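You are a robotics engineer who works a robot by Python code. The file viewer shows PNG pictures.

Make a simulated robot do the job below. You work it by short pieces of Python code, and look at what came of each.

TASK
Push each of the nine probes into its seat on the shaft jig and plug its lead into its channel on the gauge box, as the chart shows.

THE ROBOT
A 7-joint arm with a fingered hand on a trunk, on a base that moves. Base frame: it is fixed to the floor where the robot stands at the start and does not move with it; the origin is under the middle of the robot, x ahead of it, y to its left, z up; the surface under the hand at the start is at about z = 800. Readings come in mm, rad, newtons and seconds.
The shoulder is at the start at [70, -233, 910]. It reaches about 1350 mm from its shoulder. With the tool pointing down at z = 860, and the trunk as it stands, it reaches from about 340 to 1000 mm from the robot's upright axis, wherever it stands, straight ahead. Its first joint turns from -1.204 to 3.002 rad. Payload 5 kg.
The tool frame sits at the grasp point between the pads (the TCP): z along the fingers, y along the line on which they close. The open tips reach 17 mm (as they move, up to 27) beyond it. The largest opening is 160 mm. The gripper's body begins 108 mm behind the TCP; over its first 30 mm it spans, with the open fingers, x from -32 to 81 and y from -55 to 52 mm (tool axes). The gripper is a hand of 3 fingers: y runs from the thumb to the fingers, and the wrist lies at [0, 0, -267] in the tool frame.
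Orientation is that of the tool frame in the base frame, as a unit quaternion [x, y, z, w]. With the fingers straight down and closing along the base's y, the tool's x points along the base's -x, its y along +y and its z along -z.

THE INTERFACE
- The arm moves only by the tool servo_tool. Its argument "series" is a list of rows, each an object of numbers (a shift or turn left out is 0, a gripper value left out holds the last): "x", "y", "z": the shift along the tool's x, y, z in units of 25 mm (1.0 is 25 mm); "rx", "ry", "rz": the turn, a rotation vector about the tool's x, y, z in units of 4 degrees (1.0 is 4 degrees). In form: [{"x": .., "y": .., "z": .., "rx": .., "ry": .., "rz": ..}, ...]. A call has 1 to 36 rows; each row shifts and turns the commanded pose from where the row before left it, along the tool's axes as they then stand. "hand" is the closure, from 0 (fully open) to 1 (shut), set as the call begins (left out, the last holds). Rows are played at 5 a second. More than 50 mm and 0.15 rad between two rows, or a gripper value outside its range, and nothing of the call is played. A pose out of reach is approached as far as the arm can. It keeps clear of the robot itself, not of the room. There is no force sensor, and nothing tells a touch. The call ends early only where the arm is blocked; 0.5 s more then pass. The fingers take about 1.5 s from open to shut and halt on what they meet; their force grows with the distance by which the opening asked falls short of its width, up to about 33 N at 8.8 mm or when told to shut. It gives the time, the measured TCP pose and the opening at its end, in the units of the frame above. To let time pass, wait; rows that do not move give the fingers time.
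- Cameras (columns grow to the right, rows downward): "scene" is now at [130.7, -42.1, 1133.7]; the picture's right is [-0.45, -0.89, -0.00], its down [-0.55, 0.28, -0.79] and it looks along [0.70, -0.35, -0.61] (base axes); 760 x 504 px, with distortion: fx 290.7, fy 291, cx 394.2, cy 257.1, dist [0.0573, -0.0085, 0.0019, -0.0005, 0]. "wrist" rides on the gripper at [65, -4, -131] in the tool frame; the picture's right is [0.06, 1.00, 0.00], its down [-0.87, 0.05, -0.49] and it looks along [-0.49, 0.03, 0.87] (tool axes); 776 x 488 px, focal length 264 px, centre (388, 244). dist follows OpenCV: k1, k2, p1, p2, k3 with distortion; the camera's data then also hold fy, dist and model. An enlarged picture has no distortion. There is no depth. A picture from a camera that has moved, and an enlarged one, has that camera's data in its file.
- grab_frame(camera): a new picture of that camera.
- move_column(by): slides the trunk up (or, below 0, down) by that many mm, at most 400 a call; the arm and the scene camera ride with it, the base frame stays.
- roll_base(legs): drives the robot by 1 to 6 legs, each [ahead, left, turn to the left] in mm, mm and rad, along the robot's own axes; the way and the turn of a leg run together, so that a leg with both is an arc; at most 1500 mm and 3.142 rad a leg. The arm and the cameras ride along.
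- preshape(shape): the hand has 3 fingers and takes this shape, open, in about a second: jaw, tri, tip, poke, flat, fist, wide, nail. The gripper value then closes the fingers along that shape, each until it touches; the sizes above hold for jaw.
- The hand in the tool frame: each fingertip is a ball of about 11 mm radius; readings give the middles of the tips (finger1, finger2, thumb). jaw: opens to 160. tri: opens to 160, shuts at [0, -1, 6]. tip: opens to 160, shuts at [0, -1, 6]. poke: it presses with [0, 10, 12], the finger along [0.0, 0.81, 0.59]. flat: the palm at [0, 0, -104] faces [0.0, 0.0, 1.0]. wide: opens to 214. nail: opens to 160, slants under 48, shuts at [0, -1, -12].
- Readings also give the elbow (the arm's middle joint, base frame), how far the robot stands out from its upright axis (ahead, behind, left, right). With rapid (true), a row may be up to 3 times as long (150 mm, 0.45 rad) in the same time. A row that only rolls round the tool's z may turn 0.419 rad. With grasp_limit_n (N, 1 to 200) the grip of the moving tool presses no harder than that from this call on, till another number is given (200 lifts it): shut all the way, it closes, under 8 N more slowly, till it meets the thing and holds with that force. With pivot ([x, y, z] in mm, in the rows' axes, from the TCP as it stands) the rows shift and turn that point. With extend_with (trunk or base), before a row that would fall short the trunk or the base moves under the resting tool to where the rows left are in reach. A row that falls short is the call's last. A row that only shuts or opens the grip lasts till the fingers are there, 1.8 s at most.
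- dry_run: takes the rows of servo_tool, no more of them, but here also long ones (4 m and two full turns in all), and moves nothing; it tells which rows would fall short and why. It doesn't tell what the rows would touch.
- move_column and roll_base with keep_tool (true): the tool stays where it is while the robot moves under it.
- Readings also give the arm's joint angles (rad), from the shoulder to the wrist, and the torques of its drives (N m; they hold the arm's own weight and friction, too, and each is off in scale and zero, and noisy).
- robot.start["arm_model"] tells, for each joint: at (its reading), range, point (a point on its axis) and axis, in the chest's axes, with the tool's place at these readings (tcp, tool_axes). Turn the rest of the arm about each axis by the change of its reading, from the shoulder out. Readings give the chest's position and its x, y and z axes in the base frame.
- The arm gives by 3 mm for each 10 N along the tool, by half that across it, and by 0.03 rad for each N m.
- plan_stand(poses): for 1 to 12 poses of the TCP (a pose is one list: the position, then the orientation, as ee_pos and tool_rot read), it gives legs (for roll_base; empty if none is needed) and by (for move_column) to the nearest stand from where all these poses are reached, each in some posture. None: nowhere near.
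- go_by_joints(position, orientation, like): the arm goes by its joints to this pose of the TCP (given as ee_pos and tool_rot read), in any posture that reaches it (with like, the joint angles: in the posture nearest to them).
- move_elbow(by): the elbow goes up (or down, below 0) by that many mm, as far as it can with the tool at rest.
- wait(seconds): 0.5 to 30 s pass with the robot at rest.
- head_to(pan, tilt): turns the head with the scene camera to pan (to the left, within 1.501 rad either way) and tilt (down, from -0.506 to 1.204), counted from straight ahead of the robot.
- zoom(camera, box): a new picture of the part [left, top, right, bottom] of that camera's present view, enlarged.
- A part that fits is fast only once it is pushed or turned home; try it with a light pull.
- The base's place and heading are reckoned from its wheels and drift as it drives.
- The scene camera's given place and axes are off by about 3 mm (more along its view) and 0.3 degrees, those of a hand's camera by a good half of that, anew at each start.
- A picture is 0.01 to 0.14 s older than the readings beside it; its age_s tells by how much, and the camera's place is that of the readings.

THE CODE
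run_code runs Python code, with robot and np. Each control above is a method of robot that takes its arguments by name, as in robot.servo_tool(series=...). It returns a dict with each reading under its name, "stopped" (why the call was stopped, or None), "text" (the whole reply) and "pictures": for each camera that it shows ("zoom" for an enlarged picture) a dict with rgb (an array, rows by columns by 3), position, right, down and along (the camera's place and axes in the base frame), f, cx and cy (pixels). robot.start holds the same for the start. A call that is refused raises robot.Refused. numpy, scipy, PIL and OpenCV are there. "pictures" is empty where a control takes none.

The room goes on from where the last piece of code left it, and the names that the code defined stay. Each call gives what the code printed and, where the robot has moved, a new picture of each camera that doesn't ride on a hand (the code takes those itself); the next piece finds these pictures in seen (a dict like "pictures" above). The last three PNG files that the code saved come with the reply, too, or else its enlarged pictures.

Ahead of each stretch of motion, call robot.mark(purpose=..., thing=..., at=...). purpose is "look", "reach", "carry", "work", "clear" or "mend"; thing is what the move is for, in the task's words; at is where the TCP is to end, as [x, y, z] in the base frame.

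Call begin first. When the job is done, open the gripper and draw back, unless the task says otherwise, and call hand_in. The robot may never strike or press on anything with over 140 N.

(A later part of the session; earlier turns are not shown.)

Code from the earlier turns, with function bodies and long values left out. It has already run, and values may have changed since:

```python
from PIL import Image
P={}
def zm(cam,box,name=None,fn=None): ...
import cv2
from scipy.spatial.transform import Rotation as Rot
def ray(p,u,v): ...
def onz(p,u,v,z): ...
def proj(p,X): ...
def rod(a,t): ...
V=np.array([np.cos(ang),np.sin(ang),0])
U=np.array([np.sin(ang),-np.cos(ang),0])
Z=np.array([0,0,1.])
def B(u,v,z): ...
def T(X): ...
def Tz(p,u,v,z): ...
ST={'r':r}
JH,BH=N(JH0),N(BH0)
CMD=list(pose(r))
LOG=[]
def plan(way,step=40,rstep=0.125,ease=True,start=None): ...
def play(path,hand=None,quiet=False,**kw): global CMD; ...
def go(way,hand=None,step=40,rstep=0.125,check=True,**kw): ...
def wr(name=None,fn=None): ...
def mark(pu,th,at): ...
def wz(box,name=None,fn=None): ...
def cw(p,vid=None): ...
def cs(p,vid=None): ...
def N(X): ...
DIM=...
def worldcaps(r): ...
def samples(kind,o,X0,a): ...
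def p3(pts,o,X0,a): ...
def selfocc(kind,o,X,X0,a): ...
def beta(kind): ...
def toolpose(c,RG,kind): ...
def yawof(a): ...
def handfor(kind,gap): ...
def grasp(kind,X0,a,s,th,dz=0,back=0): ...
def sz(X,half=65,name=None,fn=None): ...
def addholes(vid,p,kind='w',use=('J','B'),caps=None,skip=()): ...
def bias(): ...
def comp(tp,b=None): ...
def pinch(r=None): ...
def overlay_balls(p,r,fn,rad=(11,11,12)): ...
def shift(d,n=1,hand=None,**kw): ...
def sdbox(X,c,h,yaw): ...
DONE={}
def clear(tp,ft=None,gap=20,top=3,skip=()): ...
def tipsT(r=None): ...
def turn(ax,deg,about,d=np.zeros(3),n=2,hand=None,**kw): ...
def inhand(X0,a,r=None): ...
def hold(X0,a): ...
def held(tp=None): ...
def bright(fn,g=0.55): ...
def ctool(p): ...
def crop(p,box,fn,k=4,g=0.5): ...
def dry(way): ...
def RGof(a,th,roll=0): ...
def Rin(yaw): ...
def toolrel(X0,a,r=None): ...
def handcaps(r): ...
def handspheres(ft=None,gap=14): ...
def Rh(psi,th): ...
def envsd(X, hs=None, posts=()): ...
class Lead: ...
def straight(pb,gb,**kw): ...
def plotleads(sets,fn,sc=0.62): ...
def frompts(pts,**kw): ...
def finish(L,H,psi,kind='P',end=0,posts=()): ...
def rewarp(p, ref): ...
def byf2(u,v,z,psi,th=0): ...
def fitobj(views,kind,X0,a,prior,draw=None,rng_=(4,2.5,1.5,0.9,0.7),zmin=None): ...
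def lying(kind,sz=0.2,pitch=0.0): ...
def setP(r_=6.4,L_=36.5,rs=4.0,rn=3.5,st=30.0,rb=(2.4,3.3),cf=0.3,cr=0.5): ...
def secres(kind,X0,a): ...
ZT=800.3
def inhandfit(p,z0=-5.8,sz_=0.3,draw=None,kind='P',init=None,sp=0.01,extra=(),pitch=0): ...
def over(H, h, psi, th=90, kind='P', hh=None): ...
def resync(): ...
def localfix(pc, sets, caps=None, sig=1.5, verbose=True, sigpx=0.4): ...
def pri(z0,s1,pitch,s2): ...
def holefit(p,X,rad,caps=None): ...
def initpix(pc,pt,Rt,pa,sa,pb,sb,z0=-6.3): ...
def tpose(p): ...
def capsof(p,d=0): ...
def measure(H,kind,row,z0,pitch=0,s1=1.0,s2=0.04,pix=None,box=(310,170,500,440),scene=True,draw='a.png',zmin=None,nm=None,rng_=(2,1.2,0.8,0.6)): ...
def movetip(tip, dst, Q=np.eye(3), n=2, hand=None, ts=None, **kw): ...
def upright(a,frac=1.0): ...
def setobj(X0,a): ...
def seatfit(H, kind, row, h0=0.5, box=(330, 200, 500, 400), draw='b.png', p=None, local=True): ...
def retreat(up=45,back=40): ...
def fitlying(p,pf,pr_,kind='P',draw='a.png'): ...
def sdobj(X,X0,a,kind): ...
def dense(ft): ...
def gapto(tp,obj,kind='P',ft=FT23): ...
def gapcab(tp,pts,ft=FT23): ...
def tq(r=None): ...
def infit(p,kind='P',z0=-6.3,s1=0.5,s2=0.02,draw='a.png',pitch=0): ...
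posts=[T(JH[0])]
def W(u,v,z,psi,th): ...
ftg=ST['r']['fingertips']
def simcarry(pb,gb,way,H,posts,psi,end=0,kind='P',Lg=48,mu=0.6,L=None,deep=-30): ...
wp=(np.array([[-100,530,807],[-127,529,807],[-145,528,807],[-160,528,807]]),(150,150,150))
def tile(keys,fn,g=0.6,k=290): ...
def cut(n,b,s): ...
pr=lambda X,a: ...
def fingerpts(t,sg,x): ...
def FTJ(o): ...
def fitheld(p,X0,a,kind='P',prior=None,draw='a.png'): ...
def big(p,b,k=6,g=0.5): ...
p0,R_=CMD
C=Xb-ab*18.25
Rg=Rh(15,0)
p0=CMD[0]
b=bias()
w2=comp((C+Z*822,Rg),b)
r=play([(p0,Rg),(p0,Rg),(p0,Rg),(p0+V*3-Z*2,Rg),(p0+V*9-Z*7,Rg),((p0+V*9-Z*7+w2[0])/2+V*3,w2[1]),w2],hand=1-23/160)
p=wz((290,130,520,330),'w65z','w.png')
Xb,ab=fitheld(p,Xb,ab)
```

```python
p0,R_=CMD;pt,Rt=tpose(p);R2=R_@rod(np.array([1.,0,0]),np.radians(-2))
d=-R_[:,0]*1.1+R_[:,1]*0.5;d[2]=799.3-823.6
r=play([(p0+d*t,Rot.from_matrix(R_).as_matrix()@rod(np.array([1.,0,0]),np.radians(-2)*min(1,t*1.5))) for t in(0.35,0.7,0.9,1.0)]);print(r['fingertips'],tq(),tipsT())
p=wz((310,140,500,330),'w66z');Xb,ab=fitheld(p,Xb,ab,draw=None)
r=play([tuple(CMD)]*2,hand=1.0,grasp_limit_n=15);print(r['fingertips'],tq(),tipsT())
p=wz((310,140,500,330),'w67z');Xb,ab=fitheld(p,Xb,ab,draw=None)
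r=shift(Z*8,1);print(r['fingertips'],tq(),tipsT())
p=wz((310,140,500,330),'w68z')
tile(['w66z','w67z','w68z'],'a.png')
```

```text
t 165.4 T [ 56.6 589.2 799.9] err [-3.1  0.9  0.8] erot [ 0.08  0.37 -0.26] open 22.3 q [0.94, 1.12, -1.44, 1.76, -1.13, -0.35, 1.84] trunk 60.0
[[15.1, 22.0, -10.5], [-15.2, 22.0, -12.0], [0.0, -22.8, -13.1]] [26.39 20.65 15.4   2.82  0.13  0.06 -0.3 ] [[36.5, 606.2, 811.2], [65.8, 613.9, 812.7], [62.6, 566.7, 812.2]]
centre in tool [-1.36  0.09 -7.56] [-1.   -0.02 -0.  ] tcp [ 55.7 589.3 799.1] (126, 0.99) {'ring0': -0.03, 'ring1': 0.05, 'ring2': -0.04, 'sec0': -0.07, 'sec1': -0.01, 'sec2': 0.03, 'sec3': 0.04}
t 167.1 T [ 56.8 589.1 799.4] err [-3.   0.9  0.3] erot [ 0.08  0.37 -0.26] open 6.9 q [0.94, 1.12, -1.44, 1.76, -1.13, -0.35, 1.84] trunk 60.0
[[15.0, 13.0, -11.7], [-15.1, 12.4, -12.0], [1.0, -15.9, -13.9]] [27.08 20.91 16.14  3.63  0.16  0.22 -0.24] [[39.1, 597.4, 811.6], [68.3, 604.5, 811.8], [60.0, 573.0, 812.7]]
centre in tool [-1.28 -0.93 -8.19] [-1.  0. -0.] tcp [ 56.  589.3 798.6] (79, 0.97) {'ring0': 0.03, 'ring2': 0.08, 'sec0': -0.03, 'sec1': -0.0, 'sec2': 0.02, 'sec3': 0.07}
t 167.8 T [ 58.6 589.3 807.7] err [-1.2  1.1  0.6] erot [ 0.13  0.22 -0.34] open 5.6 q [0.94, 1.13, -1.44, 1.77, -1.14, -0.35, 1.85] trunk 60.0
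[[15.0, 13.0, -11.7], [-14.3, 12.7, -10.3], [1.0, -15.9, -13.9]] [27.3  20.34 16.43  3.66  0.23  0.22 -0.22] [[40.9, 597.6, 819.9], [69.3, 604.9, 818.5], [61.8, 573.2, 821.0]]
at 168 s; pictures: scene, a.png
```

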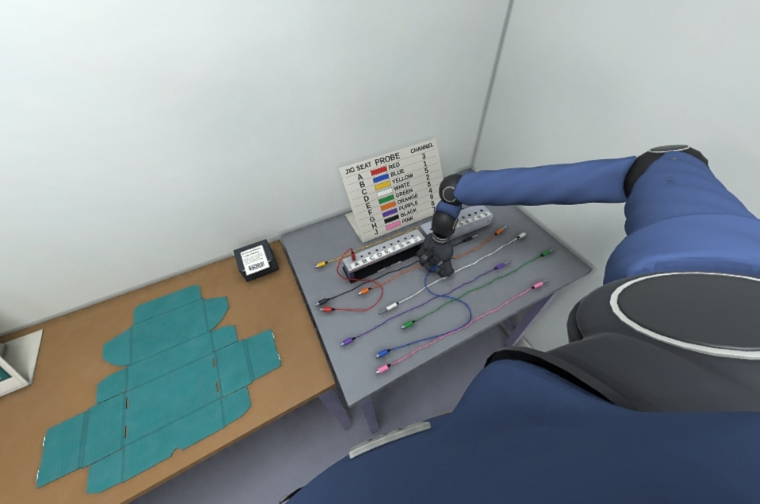

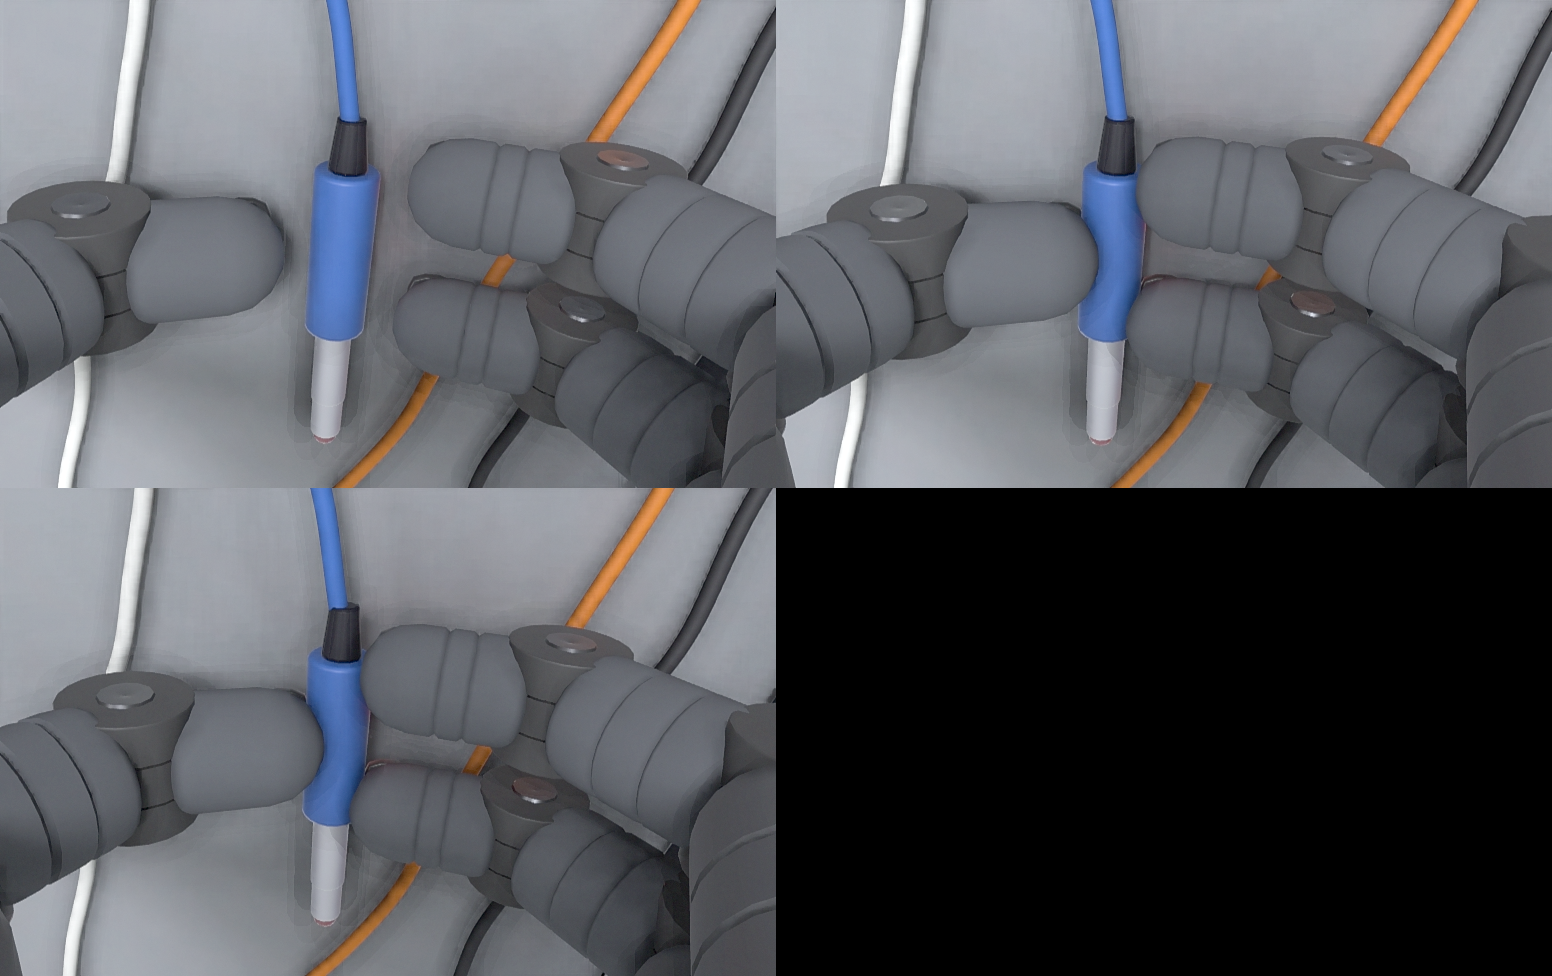

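```python
def infit(p,kind='P',z0=-7,s1=3,s2=0.02,draw=None,pitch=0):
    pt,Rt=tpose(p);L=DIM[kind]['L'];pr=lambda X,a:np.array([((X-a*L/2-pt)@Rt[:,2]-z0)/s1,((Rt.T@a)[2]-pitch)/s2])
    X0,a,q=fitobj([(cw(p),capsof(p))],kind,*held((pt,Rt)),pr,draw);ST['h']=(Rt.T@(X0-pt),Rt.T@a);c=Rt.T@(X0-a*L/2-pt)
    print('centre in tool',c.round(2),(Rt.T@a).round(3),q,secres(kind,X0,a),'px',proj(cw(p),X0-a*L/2)[0].round(1));return X0,a
infit(P['w67z'],s1=0.1,z0=-8);infit(P['w68z'],s1=0.1,z0=-8)
for i in range(2):
    r=robot.wait(seconds=1.5);ST['r']=r;print(r['clock'],r['opening'],r['fingertips']);p=wz((310,140,500,330),'w69z');infit(p,s1=0.1,z0=-8)
tile(['w68z','w69z'],'a.png')
```

```text
centre in tool [-1.32 -0.93 -8.  ] [-1.    0.   -0.01] (80, 0.99) {'ring0': 0.08, 'ring1': -0.15, 'ring2': 0.05, 'sec0': -0.01, 'sec1': -0.0, 'sec2': 0.02, 'sec3': 0.07} px [335.3 251.8]
centre in tool [-0.43 -0.84 -7.99] [-1.   -0.    0.02] (82, 0.95) {'ring0': 0.11, 'ring2': -0.15, 'sec0': -0.07, 'sec1': -0.04, 'sec2': 0.0, 'sec3': -0.0} px [336.  247.9]
169.3 5.6 [[15.0, 13.0, -11.7], [-14.3, 12.7, -10.3], [1.0, -15.9, -13.9]]
centre in tool [-0.58 -0.86 -7.99] [-1.   -0.    0.02] (84, 0.99) {'ring0': 0.06, 'ring1': 0.26, 'ring2': -0.15, 'sec0': -0.07, 'sec1': -0.03, 'sec2': 0.02, 'sec3': 0.02} px [335.9 248.6]
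170.8 5.8 [[15.0, 13.0, -11.7], [-14.7, 12.4, -11.7], [1.0, -15.9, -13.9]]
centre in tool [-0.58 -0.86 -7.99] [-1.   -0.    0.02] (78, 0.99) {'ring0': 0.08, 'ring2': -0.13, 'sec0': -0.08, 'sec1': -0.04, 'sec2': 0.02, 'sec3': 0.01} px [335.9 248.5]
at 171 s; pictures: scene, a.png
```

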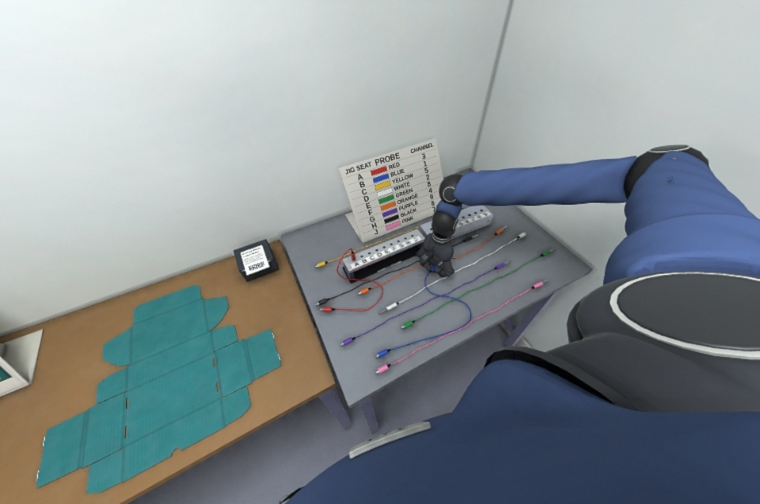

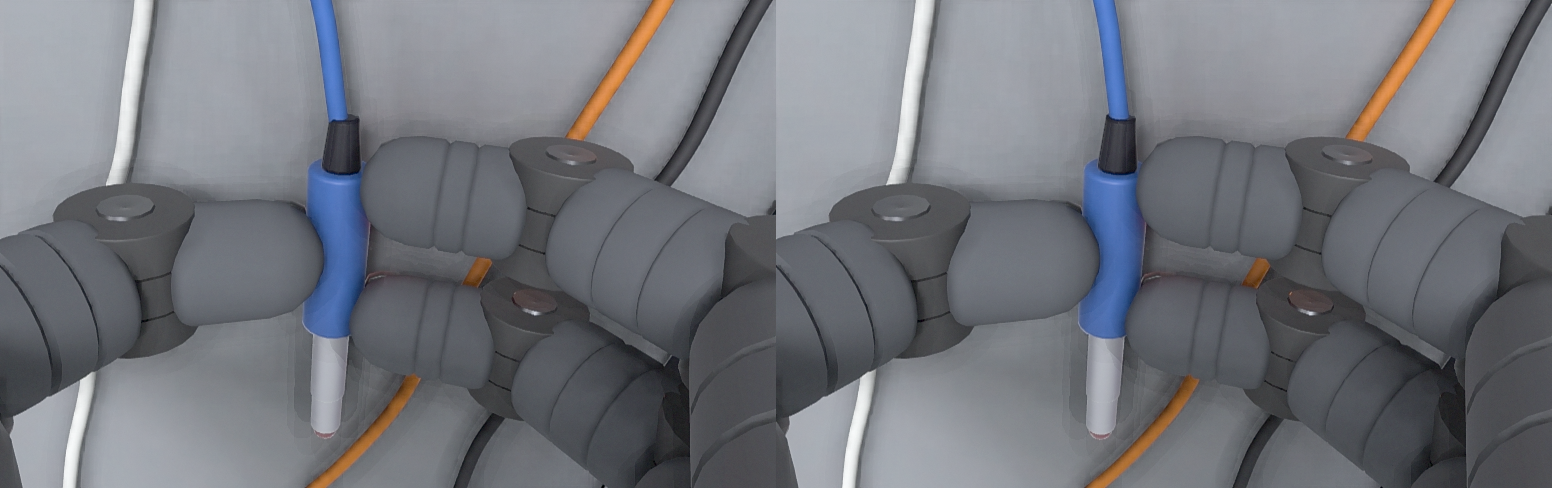

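```python
infit(P['w69z'],s1=0.1,z0=-6.6,s2=0.02)
s=cs(P['s58'],'s2');pts=[Tz(s,*uv,802.3) for uv in [(250,437),(330,415),(390,398),(430,380),(455,350),(452,320),(430,293),(395,273),(345,261),(312,243)]]
X0_,a_=held();pb=T(X0_-a_*46.5);print(pb,np.round(pts)[:,:2].tolist(),Tz(s,195,453,807))
LB=frompts([pb,pb+[-18,-10,-6]]+pts[::-1]+[Tz(s,195,453,807)]);LB.carry(0,'P',ST['h'],tuple(CMD),[tuple(CMD)],settle=12)
fin=[over(JH[1],42,-43),over(JH[1],10,-43)]
var={'a':[W(50,590,850,12,0),W(0,590,930,-5,5),W(-150,620,972,-28,25),W(-230,690,982,-40,60)]+fin,
     'b':[W(50,590,850,12,0),W(0,570,960,-5,5),W(-170,600,1010,-28,25),W(-245,690,995,-40,60)]+fin}
sets=[]
for k,way in var.items():
    L,X1=simcarry(None,None,way,JH[1],posts,-43,L=LB);sets.append([(LB.X,(220,220,220)),(X1,(150,200,255)),(L.X,'blue'),wp])
    print(min(clear(tp,ftg,skip=('table',))[0] for tp in plan(way)))
plotleads(sets,'a.png')
```

```text
centre in tool [-1.41 -0.84 -6.6 ] [-1.   -0.    0.01] (79, 0.97) {'ring0': 0.13, 'ring1': -0.08, 'ring2': -0.1, 'sec0': 0.0, 'sec1': 0.01, 'sec2': 0.05, 'sec3': 0.06} px [335.8 248.9]
[ 32.85 581.41 814.27] [[-178.0, 390.0], [-101.0, 372.0], [-41.0, 358.0], [3.0, 355.0], [44.0, 368.0], [62.0, 396.0], [61.0, 432.0], [44.0, 469.0], [7.0, 506.0], [-12.0, 542.0]] [-230.74  400.33  807.  ]
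len 551.0
(17.6, 'A', 'thtip')
(17.6, 'A', 'thtip')
at 171 s; pictures: a.png
```

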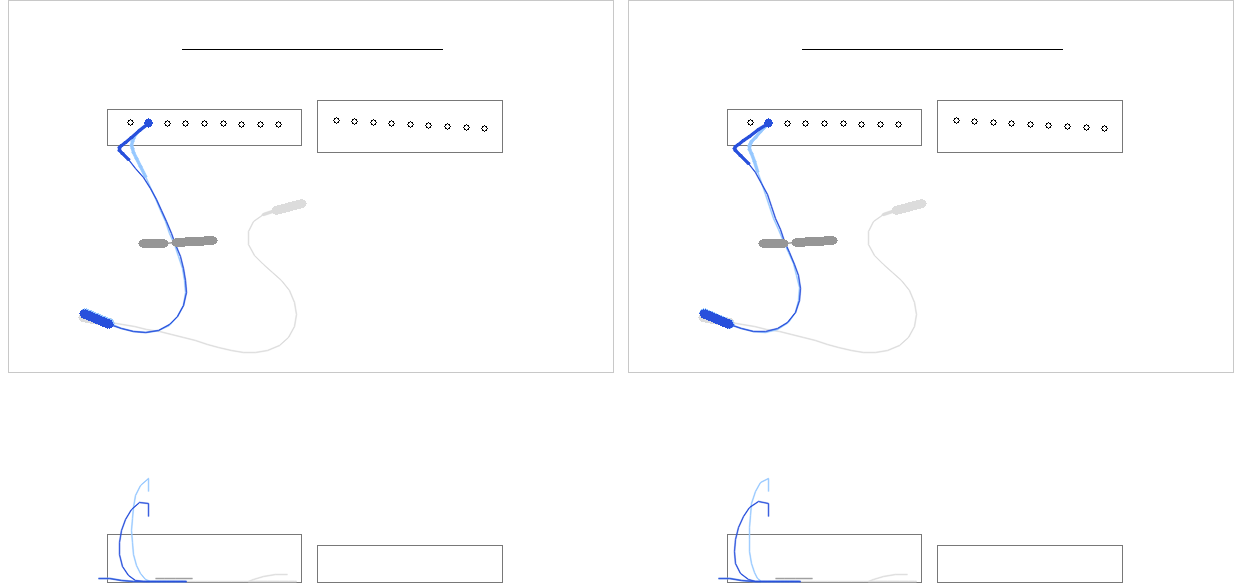

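```python
way=[W(54,590,845,13,0),W(5,592,925,-3,5),W(-145,620,968,-28,25),W(-218,683,980,-40,60)]+fin
mark('carry','blue probe to seat B',JH[1]+Z*18)
r=go(way);print(r['fingertips'])
if r['opening']>2:
    X1,a1=measure(JH[1],'P',JH[1:6],-6.6,nm='w70')
Image.fromarray(robot.grab_frame(camera='wrist')['pictures']['wrist']['rgb']).save('w.png')
```

```text
t 175.1 T [-175.   728.8  940.1] err [-0.9  2.1 -0.6] erot [ 0.13  0.44 -0.03] open 5.9 q [0.39, 1.02, -1.15, 1.69, 0.37, 0.41, 2.5] trunk 60.0
[[14.8, 12.6, -11.9], [-14.7, 12.4, -11.7], [1.0, -15.9, -13.9]]
holes 2 cam shift [-1.12 -0.63 -0.26] res px 0.08 rad [4.69 4.47]
holes 2 cam shift [-0.03  0.02 -0.05] res px 0.15 rad [4.12 4.2 ]
(78, 0.94) tool [-19.27  -1.29  -7.35] [-1.   -0.01 -0.03] tip-hole [ 0.25 -1.26 10.01] axis [ 0.01 -0.02 -1.  ] {'ring0': -0.02, 'ring2': 0.1, 'sec0': -0.02, 'sec1': -0.11, 'sec2': -0.08, 'sec3': -0.08}
(124, 0.91) tool [-19.06  -1.29  -7.59] [-1.   -0.01 -0.02] tip-hole [ 0.25 -1.27 10.21] axis [ 0.01 -0.02 -1.  ] {'ring0': -0.01, 'ring2': 0.23, 'sec0': -0.04, 'sec1': -0.12, 'sec2': -0.1, 'sec3': -0.07}
at 175 s; pictures: scene, a.png, w.png
```

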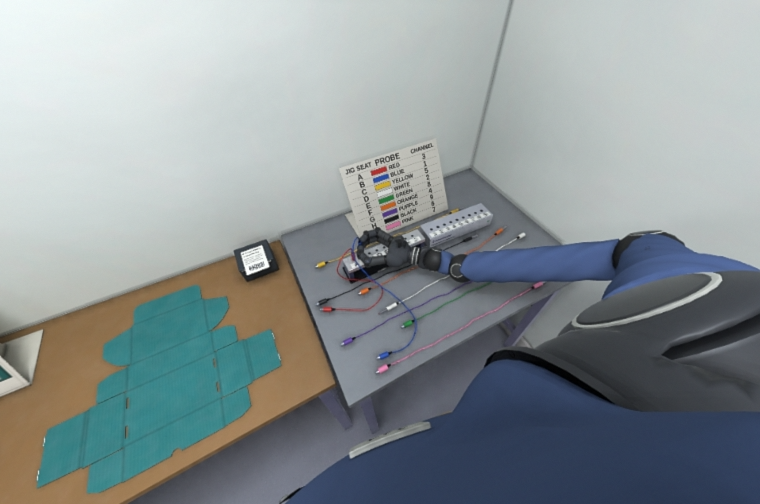

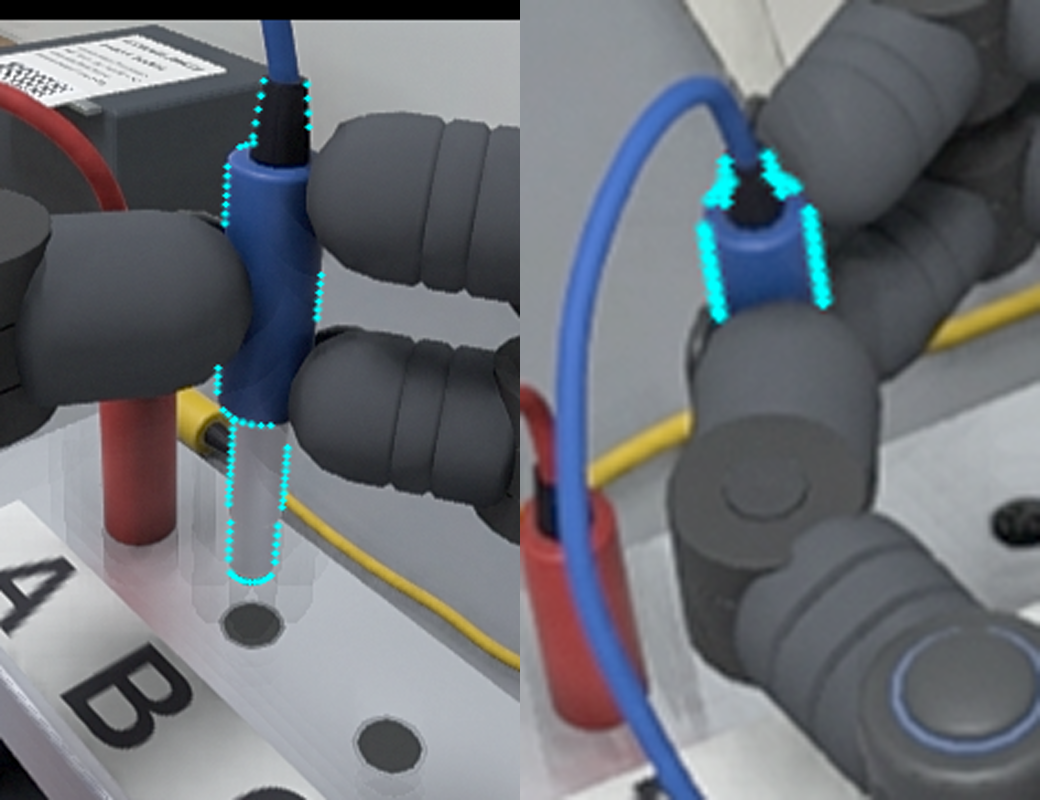

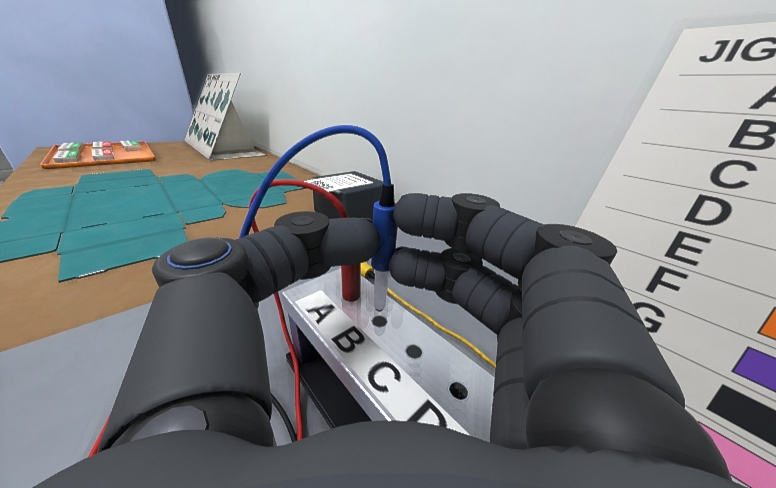

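```python
H=JH[1];tip=X1+a1*32.7
r=movetip(tip,H+Z*2,upright(a1,0.6),n=2)
X1,a1=measure(H,'P',JH[2:6],-7.0,nm='w71')
```

```text
t 175.9 T [-172.8  729.7  933.2] err [1.4 2.2 0.6] erot [ 0.05  0.12 -0.26] open 5.9 q [0.39, 1.01, -1.15, 1.67, 0.38, 0.42, 2.49] trunk 60.0
holes 1 cam shift [-1.18  0.09  0.65] res px 0.01 rad [4.42]
holes 2 cam shift [-0.2  -0.02 -0.1 ] res px 0.08 rad [4.05 4.04]
(78, 0.95) tool [-19.09  -1.27  -7.23] [-1.   -0.01 -0.01] tip-hole [-0.1   0.69  3.12] axis [-0.  0. -1.] {'ring0': 0.12, 'ring2': 0.01, 'sec0': -0.03, 'sec1': -0.1, 'sec2': -0.03, 'sec3': -0.06}
(126, 0.91) tool [-18.96  -1.26  -7.29] [-1.   -0.01 -0.02] tip-hole [0.12 0.48 3.25] axis [ 0.   -0.01 -1.  ] {'ring0': 0.26, 'ring2': -0.08, 'sec0': -0.04, 'sec1': -0.11, 'sec2': -0.04, 'sec3': -0.07}
at 176 s; pictures: scene, a.png
```

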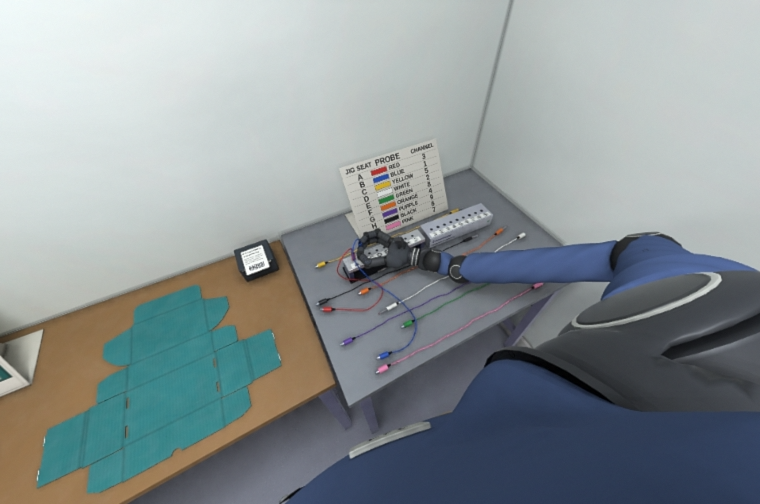

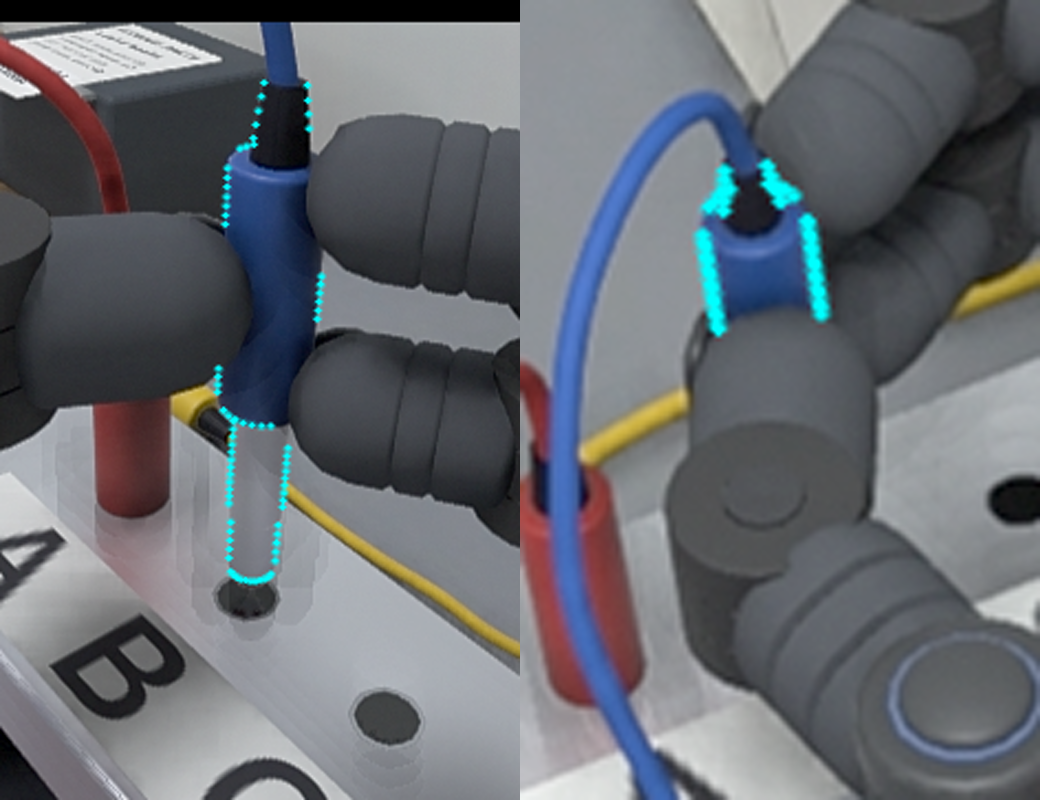

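```python
mark('work','push blue probe into seat B',H+Z*18)
tip=X1+a1*32.7;p0,R_=CMD;d=H-tip;d[2]=0;h0=tip[2]-H[2]
print(tq(),clear((ST['tp'][0]-Z*(h0+21),ST['tp'][1]),ST['r']['fingertips']))
r=play([(p0+d-Z*z_,R_) for z_ in(2,h0+3,h0+8,h0+13,h0+17.5,h0+21.5)],hand=1.0,grasp_limit_n=20);print(tq(),r['fingertips'])
X1,a1=seatfit(H,'P',JH[2:6],h0=12.5)
pt,Rt=tpose(P['w71']);
```

```text
[22.   28.26 15.27  9.03  3.17  1.23 -0.26] [(0.4, 'jig', 'f2k2'), (10.9, 'A', 'thtip'), (51.2, 'table', 'wrist')]
t 177.5 T [-176.   729.7  912.2] err [-1.6  2.6  4.4] erot [ 0.05  0.12 -0.11] open 4.9 q [0.39, 0.99, -1.17, 1.63, 0.39, 0.44, 2.49] trunk 60.0
[19.65 27.25 11.55  5.95  1.4   0.28 -0.34] [[14.8, 12.6, -11.9], [-14.7, 12.4, -11.7], [-0.5, -14.3, -13.9]]
holes 1 cam shift [-1.61  0.23  1.18] res px 0.06 rad [4.3]
gap [ 0.04  0.05 14.21] [-0. -0. -1.] (38, 0.89) {'ring0': 0.01, 'sec0': -0.13, 'sec1': -0.17}
at 177 s; pictures: scene, b.png
```

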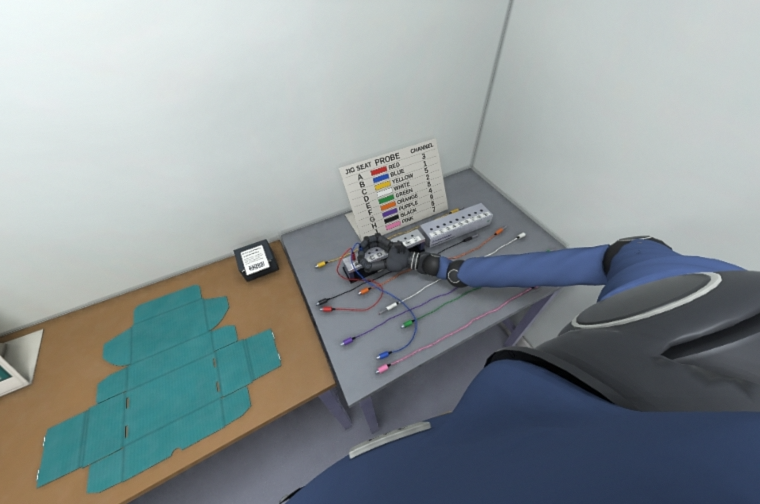

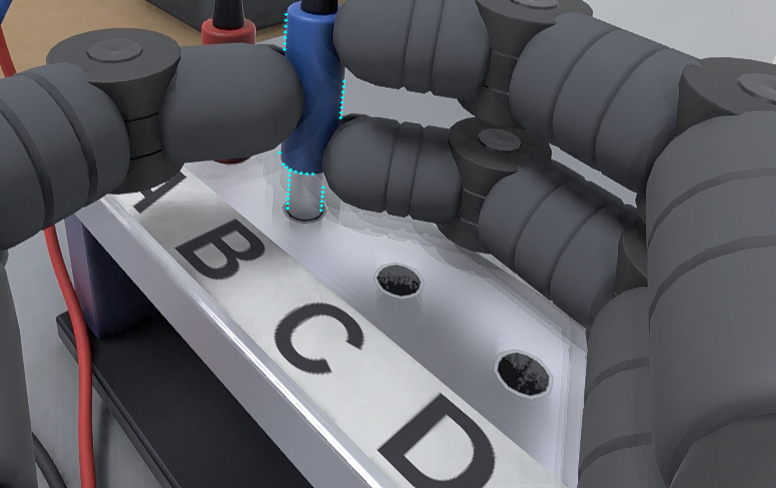

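```python
def mbias(i=-1): return (ST['tp'][0]-LOG[i][0],ST['tp'][1]@LOG[i][1].T)
def gripat(F,psi,k,sT,yo=-1.2,zo=-10.5):
    # true tool pose that has an upright object (front face at F) in the pinch, skewed by k degrees
    R=Rh(psi,90)@rod(Z,-np.radians(k));return F+Z*sT-R@np.array([0,yo,zo]),R
bm=mbias(-2);print(T(bm[0]).round(1))
tg=gripat(X1,-43,8,27.6);print((tg[1].T@-Z).round(3),clear((tg[0]-Z*14.2,tg[1]),[[15,11.5,-12],[-15,11,-12],[0,-15,-13.5]]),clear(tg,[[15,20,-12],[-15,20,-12],[0,-21.5,-13]]))
tc=comp(tg,bm);p0,R_=CMD;print(T(tc[0]-p0).round(1))
path=[(p0+Z*3.5,R_)]*2+plan([tc],step=7,rstep=0.08,ease=False,start=(p0+Z*3.5,R_))
r=play(path,hand=1-19.5/160,grasp_limit_n=200);print(r['fingertips'])
X1,a1=seatfit(H,'P',JH[2:6],h0=14.2,box=(320,170,510,400))
```

```text
[-0.3  0.6  0.8]
[-0.99 -0.14  0.  ] [(3.3, 'jig', 'f2tip'), (7.9, 'A', 'thtip'), (48.8, 'table', 'pack')] [(6.7, 'A', 'thtip'), (16.4, 'jig', 'palm'), (63.0, 'table', 'pack')]
[-2.3  2.2 11.7]
t 178.8 T [-177.7  730.6  921. ] err [-1.1  1.4  1.4] erot [ 0.02  0.15 -0.19] open 19.7 q [0.41, 1.0, -1.19, 1.65, 0.39, 0.42, 2.37] trunk 60.0
[[14.6, 21.1, -11.5], [-14.3, 20.7, -11.9], [0.0, -22.0, -12.9]]
holes 2 cam shift [-0.78 -0.39  0.38] res px 0.06 rad [4.28 4.25]
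gap [-0.1  -0.06 13.72] [ 0.01  0.   -1.  ] (98, 0.96) {'ring0': -0.03, 'ring1': 0.07, 'sec0': -0.15, 'sec1': -0.03, 'sec3': 0.08}
at 179 s; pictures: scene, b.png
```

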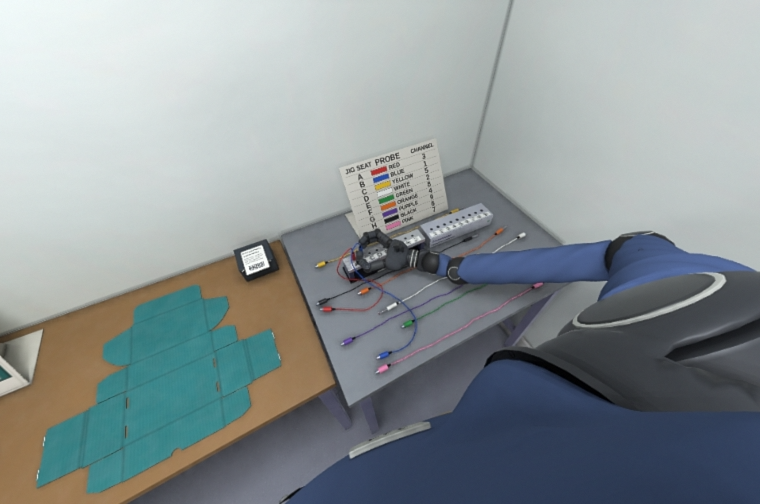

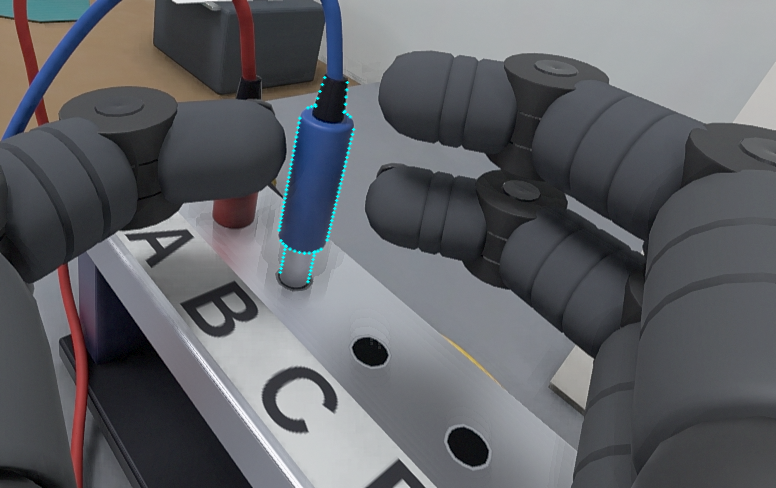

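```python
def presshome(gap,over_=4.5,lim=28):
    p0,R_=CMD;n=int(np.ceil((gap+over_)/4.5))
    r=play([(p0,R_)]*3+[(p0-Z*(gap+over_)*(i+1)/n,R_) for i in range(n)]+[(p0-Z*(gap+over_),R_)],hand=1.0,grasp_limit_n=lim);print(tq(),r['fingertips']);return r
print(tq());r=presshome(13.7)
X1,a1=seatfit(H,'P',JH[2:6],h0=0.5,box=(330,200,500,400))
```

```text
[21.56 27.79 14.54  8.3   2.96  1.29 -0.27]
t 181.1 T [-178.1  731.4  905.7] err [-1.5  2.1  4.3] erot [-0.08  0.27 -0.03] open 4.6 q [0.4, 0.98, -1.19, 1.62, 0.39, 0.44, 2.37] trunk 60.0
[17.19 28.55 10.15  2.74  0.8  -0.74 -0.37] [[14.1, 11.1, -11.5], [-14.5, 10.1, -11.8], [-0.3, -16.0, -13.6]]
holes 1 cam shift [-0.91  0.58  1.05] res px 0.05 rad [4.21]
gap [0.   0.02 0.63] [ 0.  0. -1.] (44, 0.93) {'ring0': -0.01, 'sec0': -0.17}
at 181 s; pictures: scene, b.png
```

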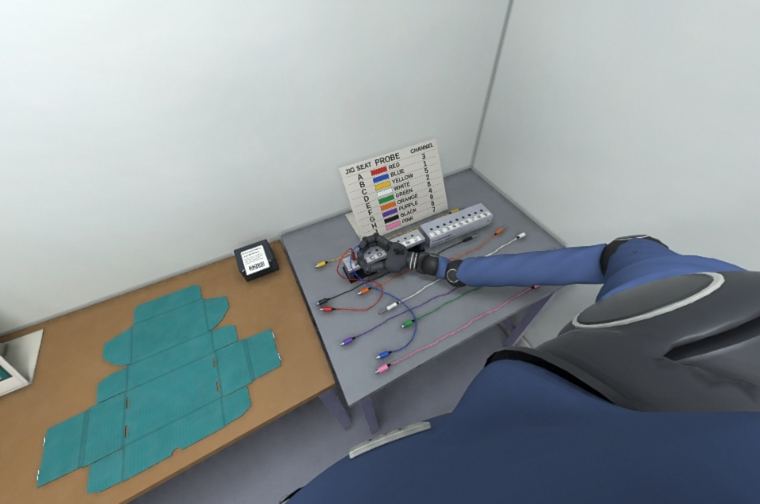

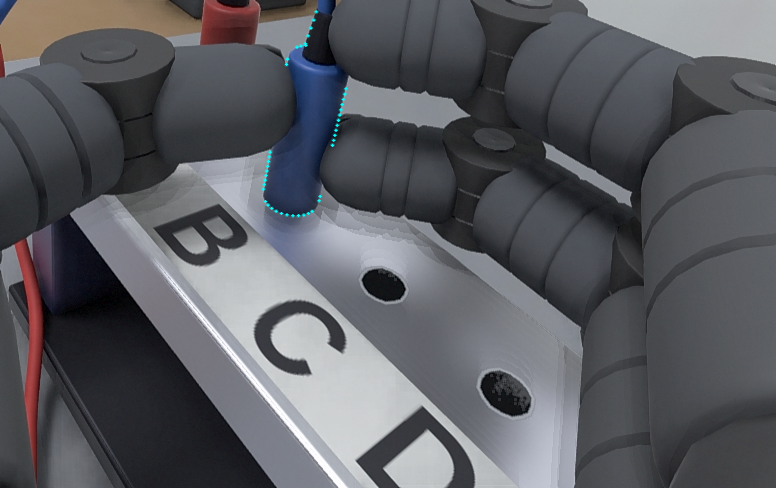

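```python
r=shift(-Z*2.2,1);print(tq(),r['fingertips'])
X1,a1=seatfit(H,'P',JH[2:6],h0=0.3,box=(330,200,500,400))
p=wz((340,245,430,320),'w72b');Image.fromarray(np.clip((p['rgb']/255.)**0.6*280,0,255).astype(np.uint8)).save('a.png')
```

```text
t 181.4 T [-178.1  731.4  905.5] err [-1.5  2.1  6.3] erot [-0.07  0.28 -0.19] open 4.6 q [0.4, 0.98, -1.19, 1.62, 0.39, 0.44, 2.37] trunk 60.0
[14.93 28.14  8.6   1.42 -0.19 -1.48 -0.45] [[14.1, 11.1, -11.5], [-15.2, 10.1, -12.7], [-0.3, -16.0, -13.6]]
holes 1 cam shift [-0.68  0.19  0.56] res px 0.03 rad [4.25]
gap [-0.01  0.   -0.33] [ 0.01  0.   -1.  ] (42, 0.95) {'ring0': 0.01, 'ring1': -0.05, 'sec0': -0.14}
at 181 s; pictures: scene, b.png, a.png
```

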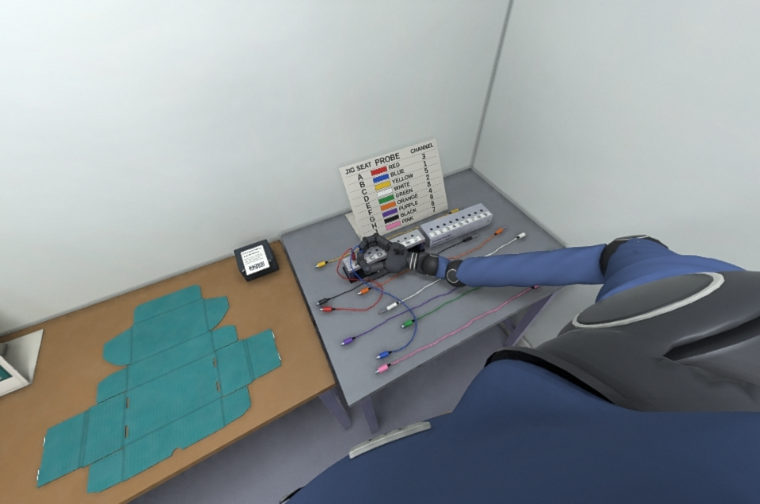

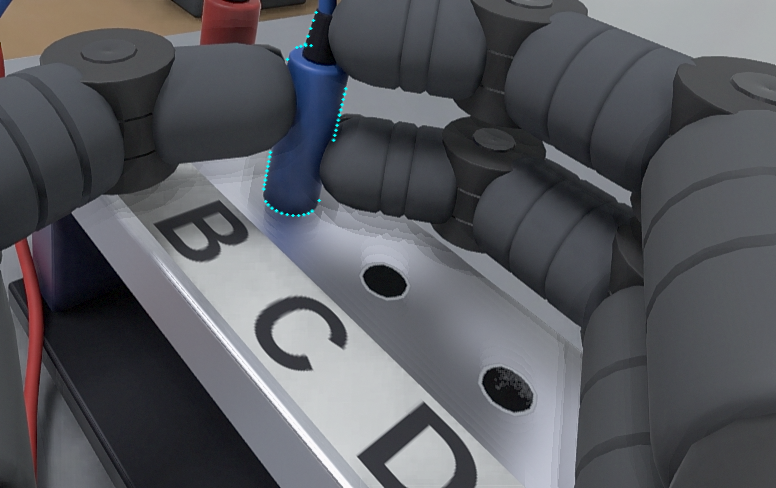

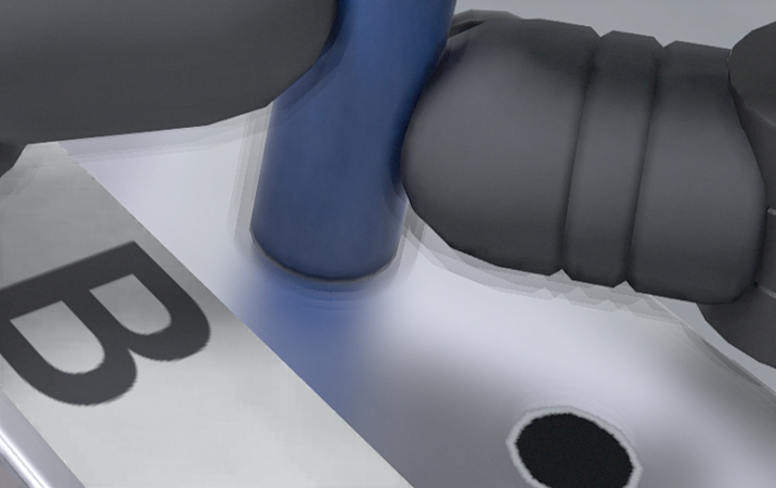

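```python
r=shift(Z*7,2,hand=1.0,grasp_limit_n=12);print(tq(),r['fingertips'])
X1,a1=seatfit(H,'P',JH[2:6],h0=0.3,box=(330,200,500,400))
DONE['B']=(JH[1].copy(),'P')
p=zm('scene',[440,185,520,238],'s73','s.png')
```

```text
t 182.3 T [-178.1  731.2  905.2] err [-1.5  2.  -1. ] erot [-0.24  0.26 -0.28] open 3.6 q [0.4, 0.98, -1.18, 1.62, 0.39, 0.44, 2.36] trunk 60.0
[23.08 25.9  15.34  9.86  3.19  1.55 -0.42] [[15.1, 11.1, -11.6], [-15.3, 11.8, -11.5], [-0.5, -17.1, -13.0]]
holes 1 cam shift [-0.28 -0.35 -0.18] res px 0.02 rad [4.3]
gap [-0.02 -0.01 -0.24] [ 0.01  0.   -1.  ] (47, 0.96) {'ring0': 0.02, 'sec0': -0.13}
at 182 s; pictures: scene, b.png, s.png
```

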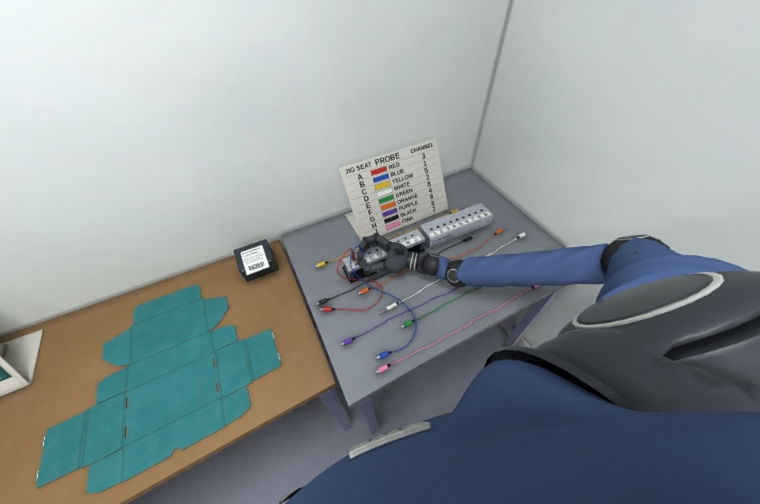

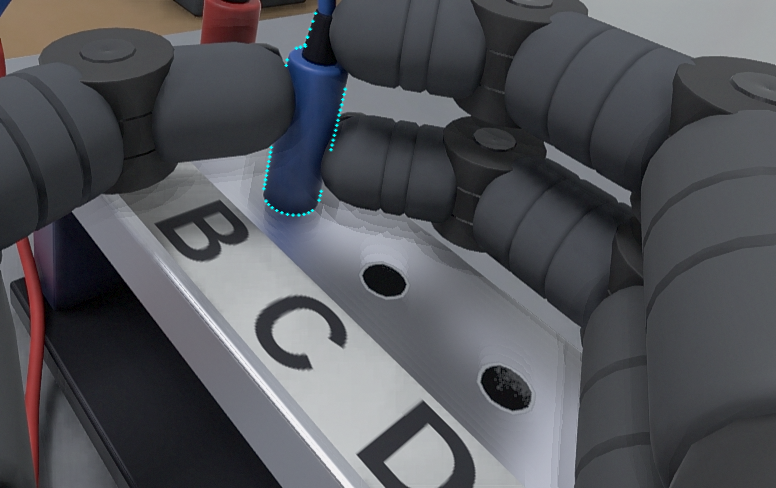

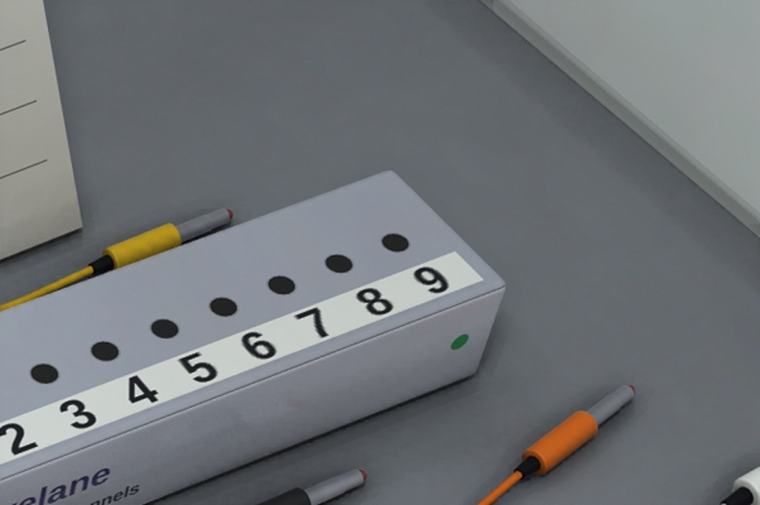

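```python
s=cs(P['s73'],'s2');print('chart corner',Tz(s,81,229,ZT).round(1),Tz(s,2,260,ZT).round(1),'box',Tz(s,391,170,860.4).round(1),Tz(s,10,312,860.4).round(1),Tz(s,505,286,860.4).round(1))
o,d=ray(s,44,0);n=-0.866*V+0.5*Z;c=onz(s,81,229,ZT);print('edge',T(o+d*((c-o)@n)/(d@n)).round(1))
print('yellow',Tz(s,178,234,806.8).round(1),Tz(s,110,259,806.8).round(1),Tz(s,231,214,806.8).round(1),Tz(s,5,305,802.3).round(1))
def FTN(o): return [[15,10.5+o/2,-12.3],[-15,10.5+o/2,-12.3],[0,-11.8-o/2,-12.8]]
def clearD(tp,ft,top=2,skip=('table',)):
    global handspheres
    hs=handspheres;C,Rr,Nm=dense(ft);S=[(n_,c_,r_) for n_,c_,r_ in zip(Nm,C,Rr)]+hs(ft)[21:]
    handspheres=lambda *a:S
    try: return clear(tp,ft,top=top,skip=skip)
    finally: handspheres=hs
for u_,v_,y_ in[(345,832,0),(345,832,8),(345,832,-10),(340,828,-15),(350,836,5),(335,826,-25),(330,822,-35),(325,820,-45)]:
    print(u_,v_,y_,clearD((B(u_,v_,800),Rh(y_,0)),FTN(22)))
for psi in(90,105,120):
    R=Rh(psi,0)
    for V_ in[(284,806),(300,816),(325,832),(330,836)]:
        ft=FTJ(60);tp=(B(*V_,813.5)-R@np.array([0,41,6]),R);print(psi,V_,clearD(tp,ft))
```

```text
chart corner [302.8 836.2 800.3] [258.5 836.9 800.3] box [400.2 750.4 860.4] [200.4 759.  860.4] [394.9 668.1 860.4]
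edge [305.1 890.7 894.8]
yellow [335.2 805.9 806.8] [297.7 807.7 806.8] [365.1 804.8 806.8] [241.3 809.9 802.3]
345 832 0 [(4.4, 'box', 'thk2'), (10.1, 'chart', 'f1k2')]
345 832 8 [(3.0, 'chart', 'f1k2'), (5.3, 'box', 'thk2')]
345 832 -10 [(4.8, 'box', 'thk2'), (18.2, 'chart', 'f1tip')]
340 828 -15 [(1.5, 'box', 'thk2'), (15.1, 'chart', 'f1tip')]
350 836 5 [(9.1, 'box', 'thk2'), (11.0, 'chart', 'f1k2')]
335 826 -25 [(2.3, 'box', 'thk2'), (14.5, 'chart', 'f1tip')]
330 822 -35 [(2.7, 'box', 'thk2'), (14.0, 'chart', 'f1tip')]
325 820 -45 [(6.6, 'box', 'thk2'), (13.6, 'chart', 'f1tip')]
90 (284, 806) [(12.2, 'chart', 'f2tip'), (20.3, 'box', 'f1m')]
90 (300, 816) [(3.5, 'chart', 'f2tip'), (30.9, 'box', 'f1m')]
90 (325, 832) [(0.2, 'chart', 'f2k1'), (47.9, 'box', 'f1m')]
90 (330, 836) [(0.4, 'chart', 'f2k1'), (52.1, 'box', 'f1m')]
105 (284, 806) [(12.6, 'chart', 'f2tip'), (16.7, 'box', 'f1m')]
105 (300, 816) [(4.0, 'chart', 'f2tip'), (27.3, 'box', 'f1m')]
105 (325, 832) [(1.0, 'chart', 'f2d'), (44.3, 'box', 'f1m')]
105 (330, 836) [(1.1, 'chart', 'f2d'), (48.4, 'box', 'f1m')]
120 (284, 806) [(13.9, 'chart', 'f2tip'), (14.5, 'box', 'f1m')]
120 (300, 816) [(5.3, 'chart', 'f2tip'), (25.1, 'box', 'f1m')]
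120 (325, 832) [(0.5, 'chart', 'f2tip'), (42.0, 'box', 'f1m')]
120 (330, 836) [(2.3, 'chart', 'f2d'), (46.1, 'box', 'f1m')]
at 182 s; pictures: none, as the robot has not moved
```

```python
Ry=Rh(-38,0)@rod(np.array([1.,0,0]),np.radians(-3));TH60=np.array([0,-42,5.2])
def bythumb(u,v,z,R=Ry): return B(u,v,z)-R@TH60,R
for c in[(285,791,880),(285,791,813.5),(303,806,813.5),(321,821,813.5)]: print(c,clearD(bythumb(*c),FTJ(60),top=3))
mark('clear','blue probe',CMD[0]+U*28-V*29+Z*20)
r=play(retreat(),hand=1-23/160,grasp_limit_n=200)
hov=bythumb(285,792,872)
way=[W(-95,665,955,-43,78),W(110,720,985,-42,38),(hov[0]+Z*60-U*25-V*12,Rh(-40,4)),hov]
print(min(clearD(tp,FTJ(60))[0] for tp in plan(way)))
mark('reach','yellow probe',bythumb(285,791,813.5)[0])
r=go(way,hand=1-60/160);print(r['fingertips'],tipsT())
p=wr('w74','w.png')
```

```text
(285, 791, 880) [(16.5, 'chart', 'f1tip'), (27.9, 'box', 'thtip'), (148.4, 'wall', 'f1k2')]
(285, 791, 813.5) [(1.8, 'box', 'thm'), (10.5, 'chart', 'f1tip'), (148.4, 'wall', 'f1k2')]
(303, 806, 813.5) [(16.7, 'box', 'thm'), (24.9, 'chart', 'thtip'), (133.4, 'wall', 'f1k2')]
(321, 821, 813.5) [(14.7, 'chart', 'cam'), (31.8, 'box', 'thk2'), (118.4, 'wall', 'f1k2')]
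t 183.8 T [-149.   705.2  926.4] err [-1.8  3.1  0.2] erot [-0.04  0.1  -0.18] open 22.1 q [0.38, 1.06, -1.19, 1.69, 0.42, 0.44, 2.38] trunk 60.0
(13.2, 'chart', 'f1tip')
t 187.7 T [307.9 826.9 878.5] err [-2.7  2.1 -0.9] erot [ 0.05  0.49 -0.29] open 60.0 q [1.19, 0.89, -1.38, 0.8, -1.28, -0.12, 2.11] trunk 60.0
[[14.9, 40.6, -1.8], [-14.9, 41.5, -2.7], [0.6, -42.1, -4.6]] [[321.3, 867.9, 882.3], [345.3, 850.1, 883.1], [281.3, 794.1, 881.1]]
at 188 s; pictures: scene, w.png
```

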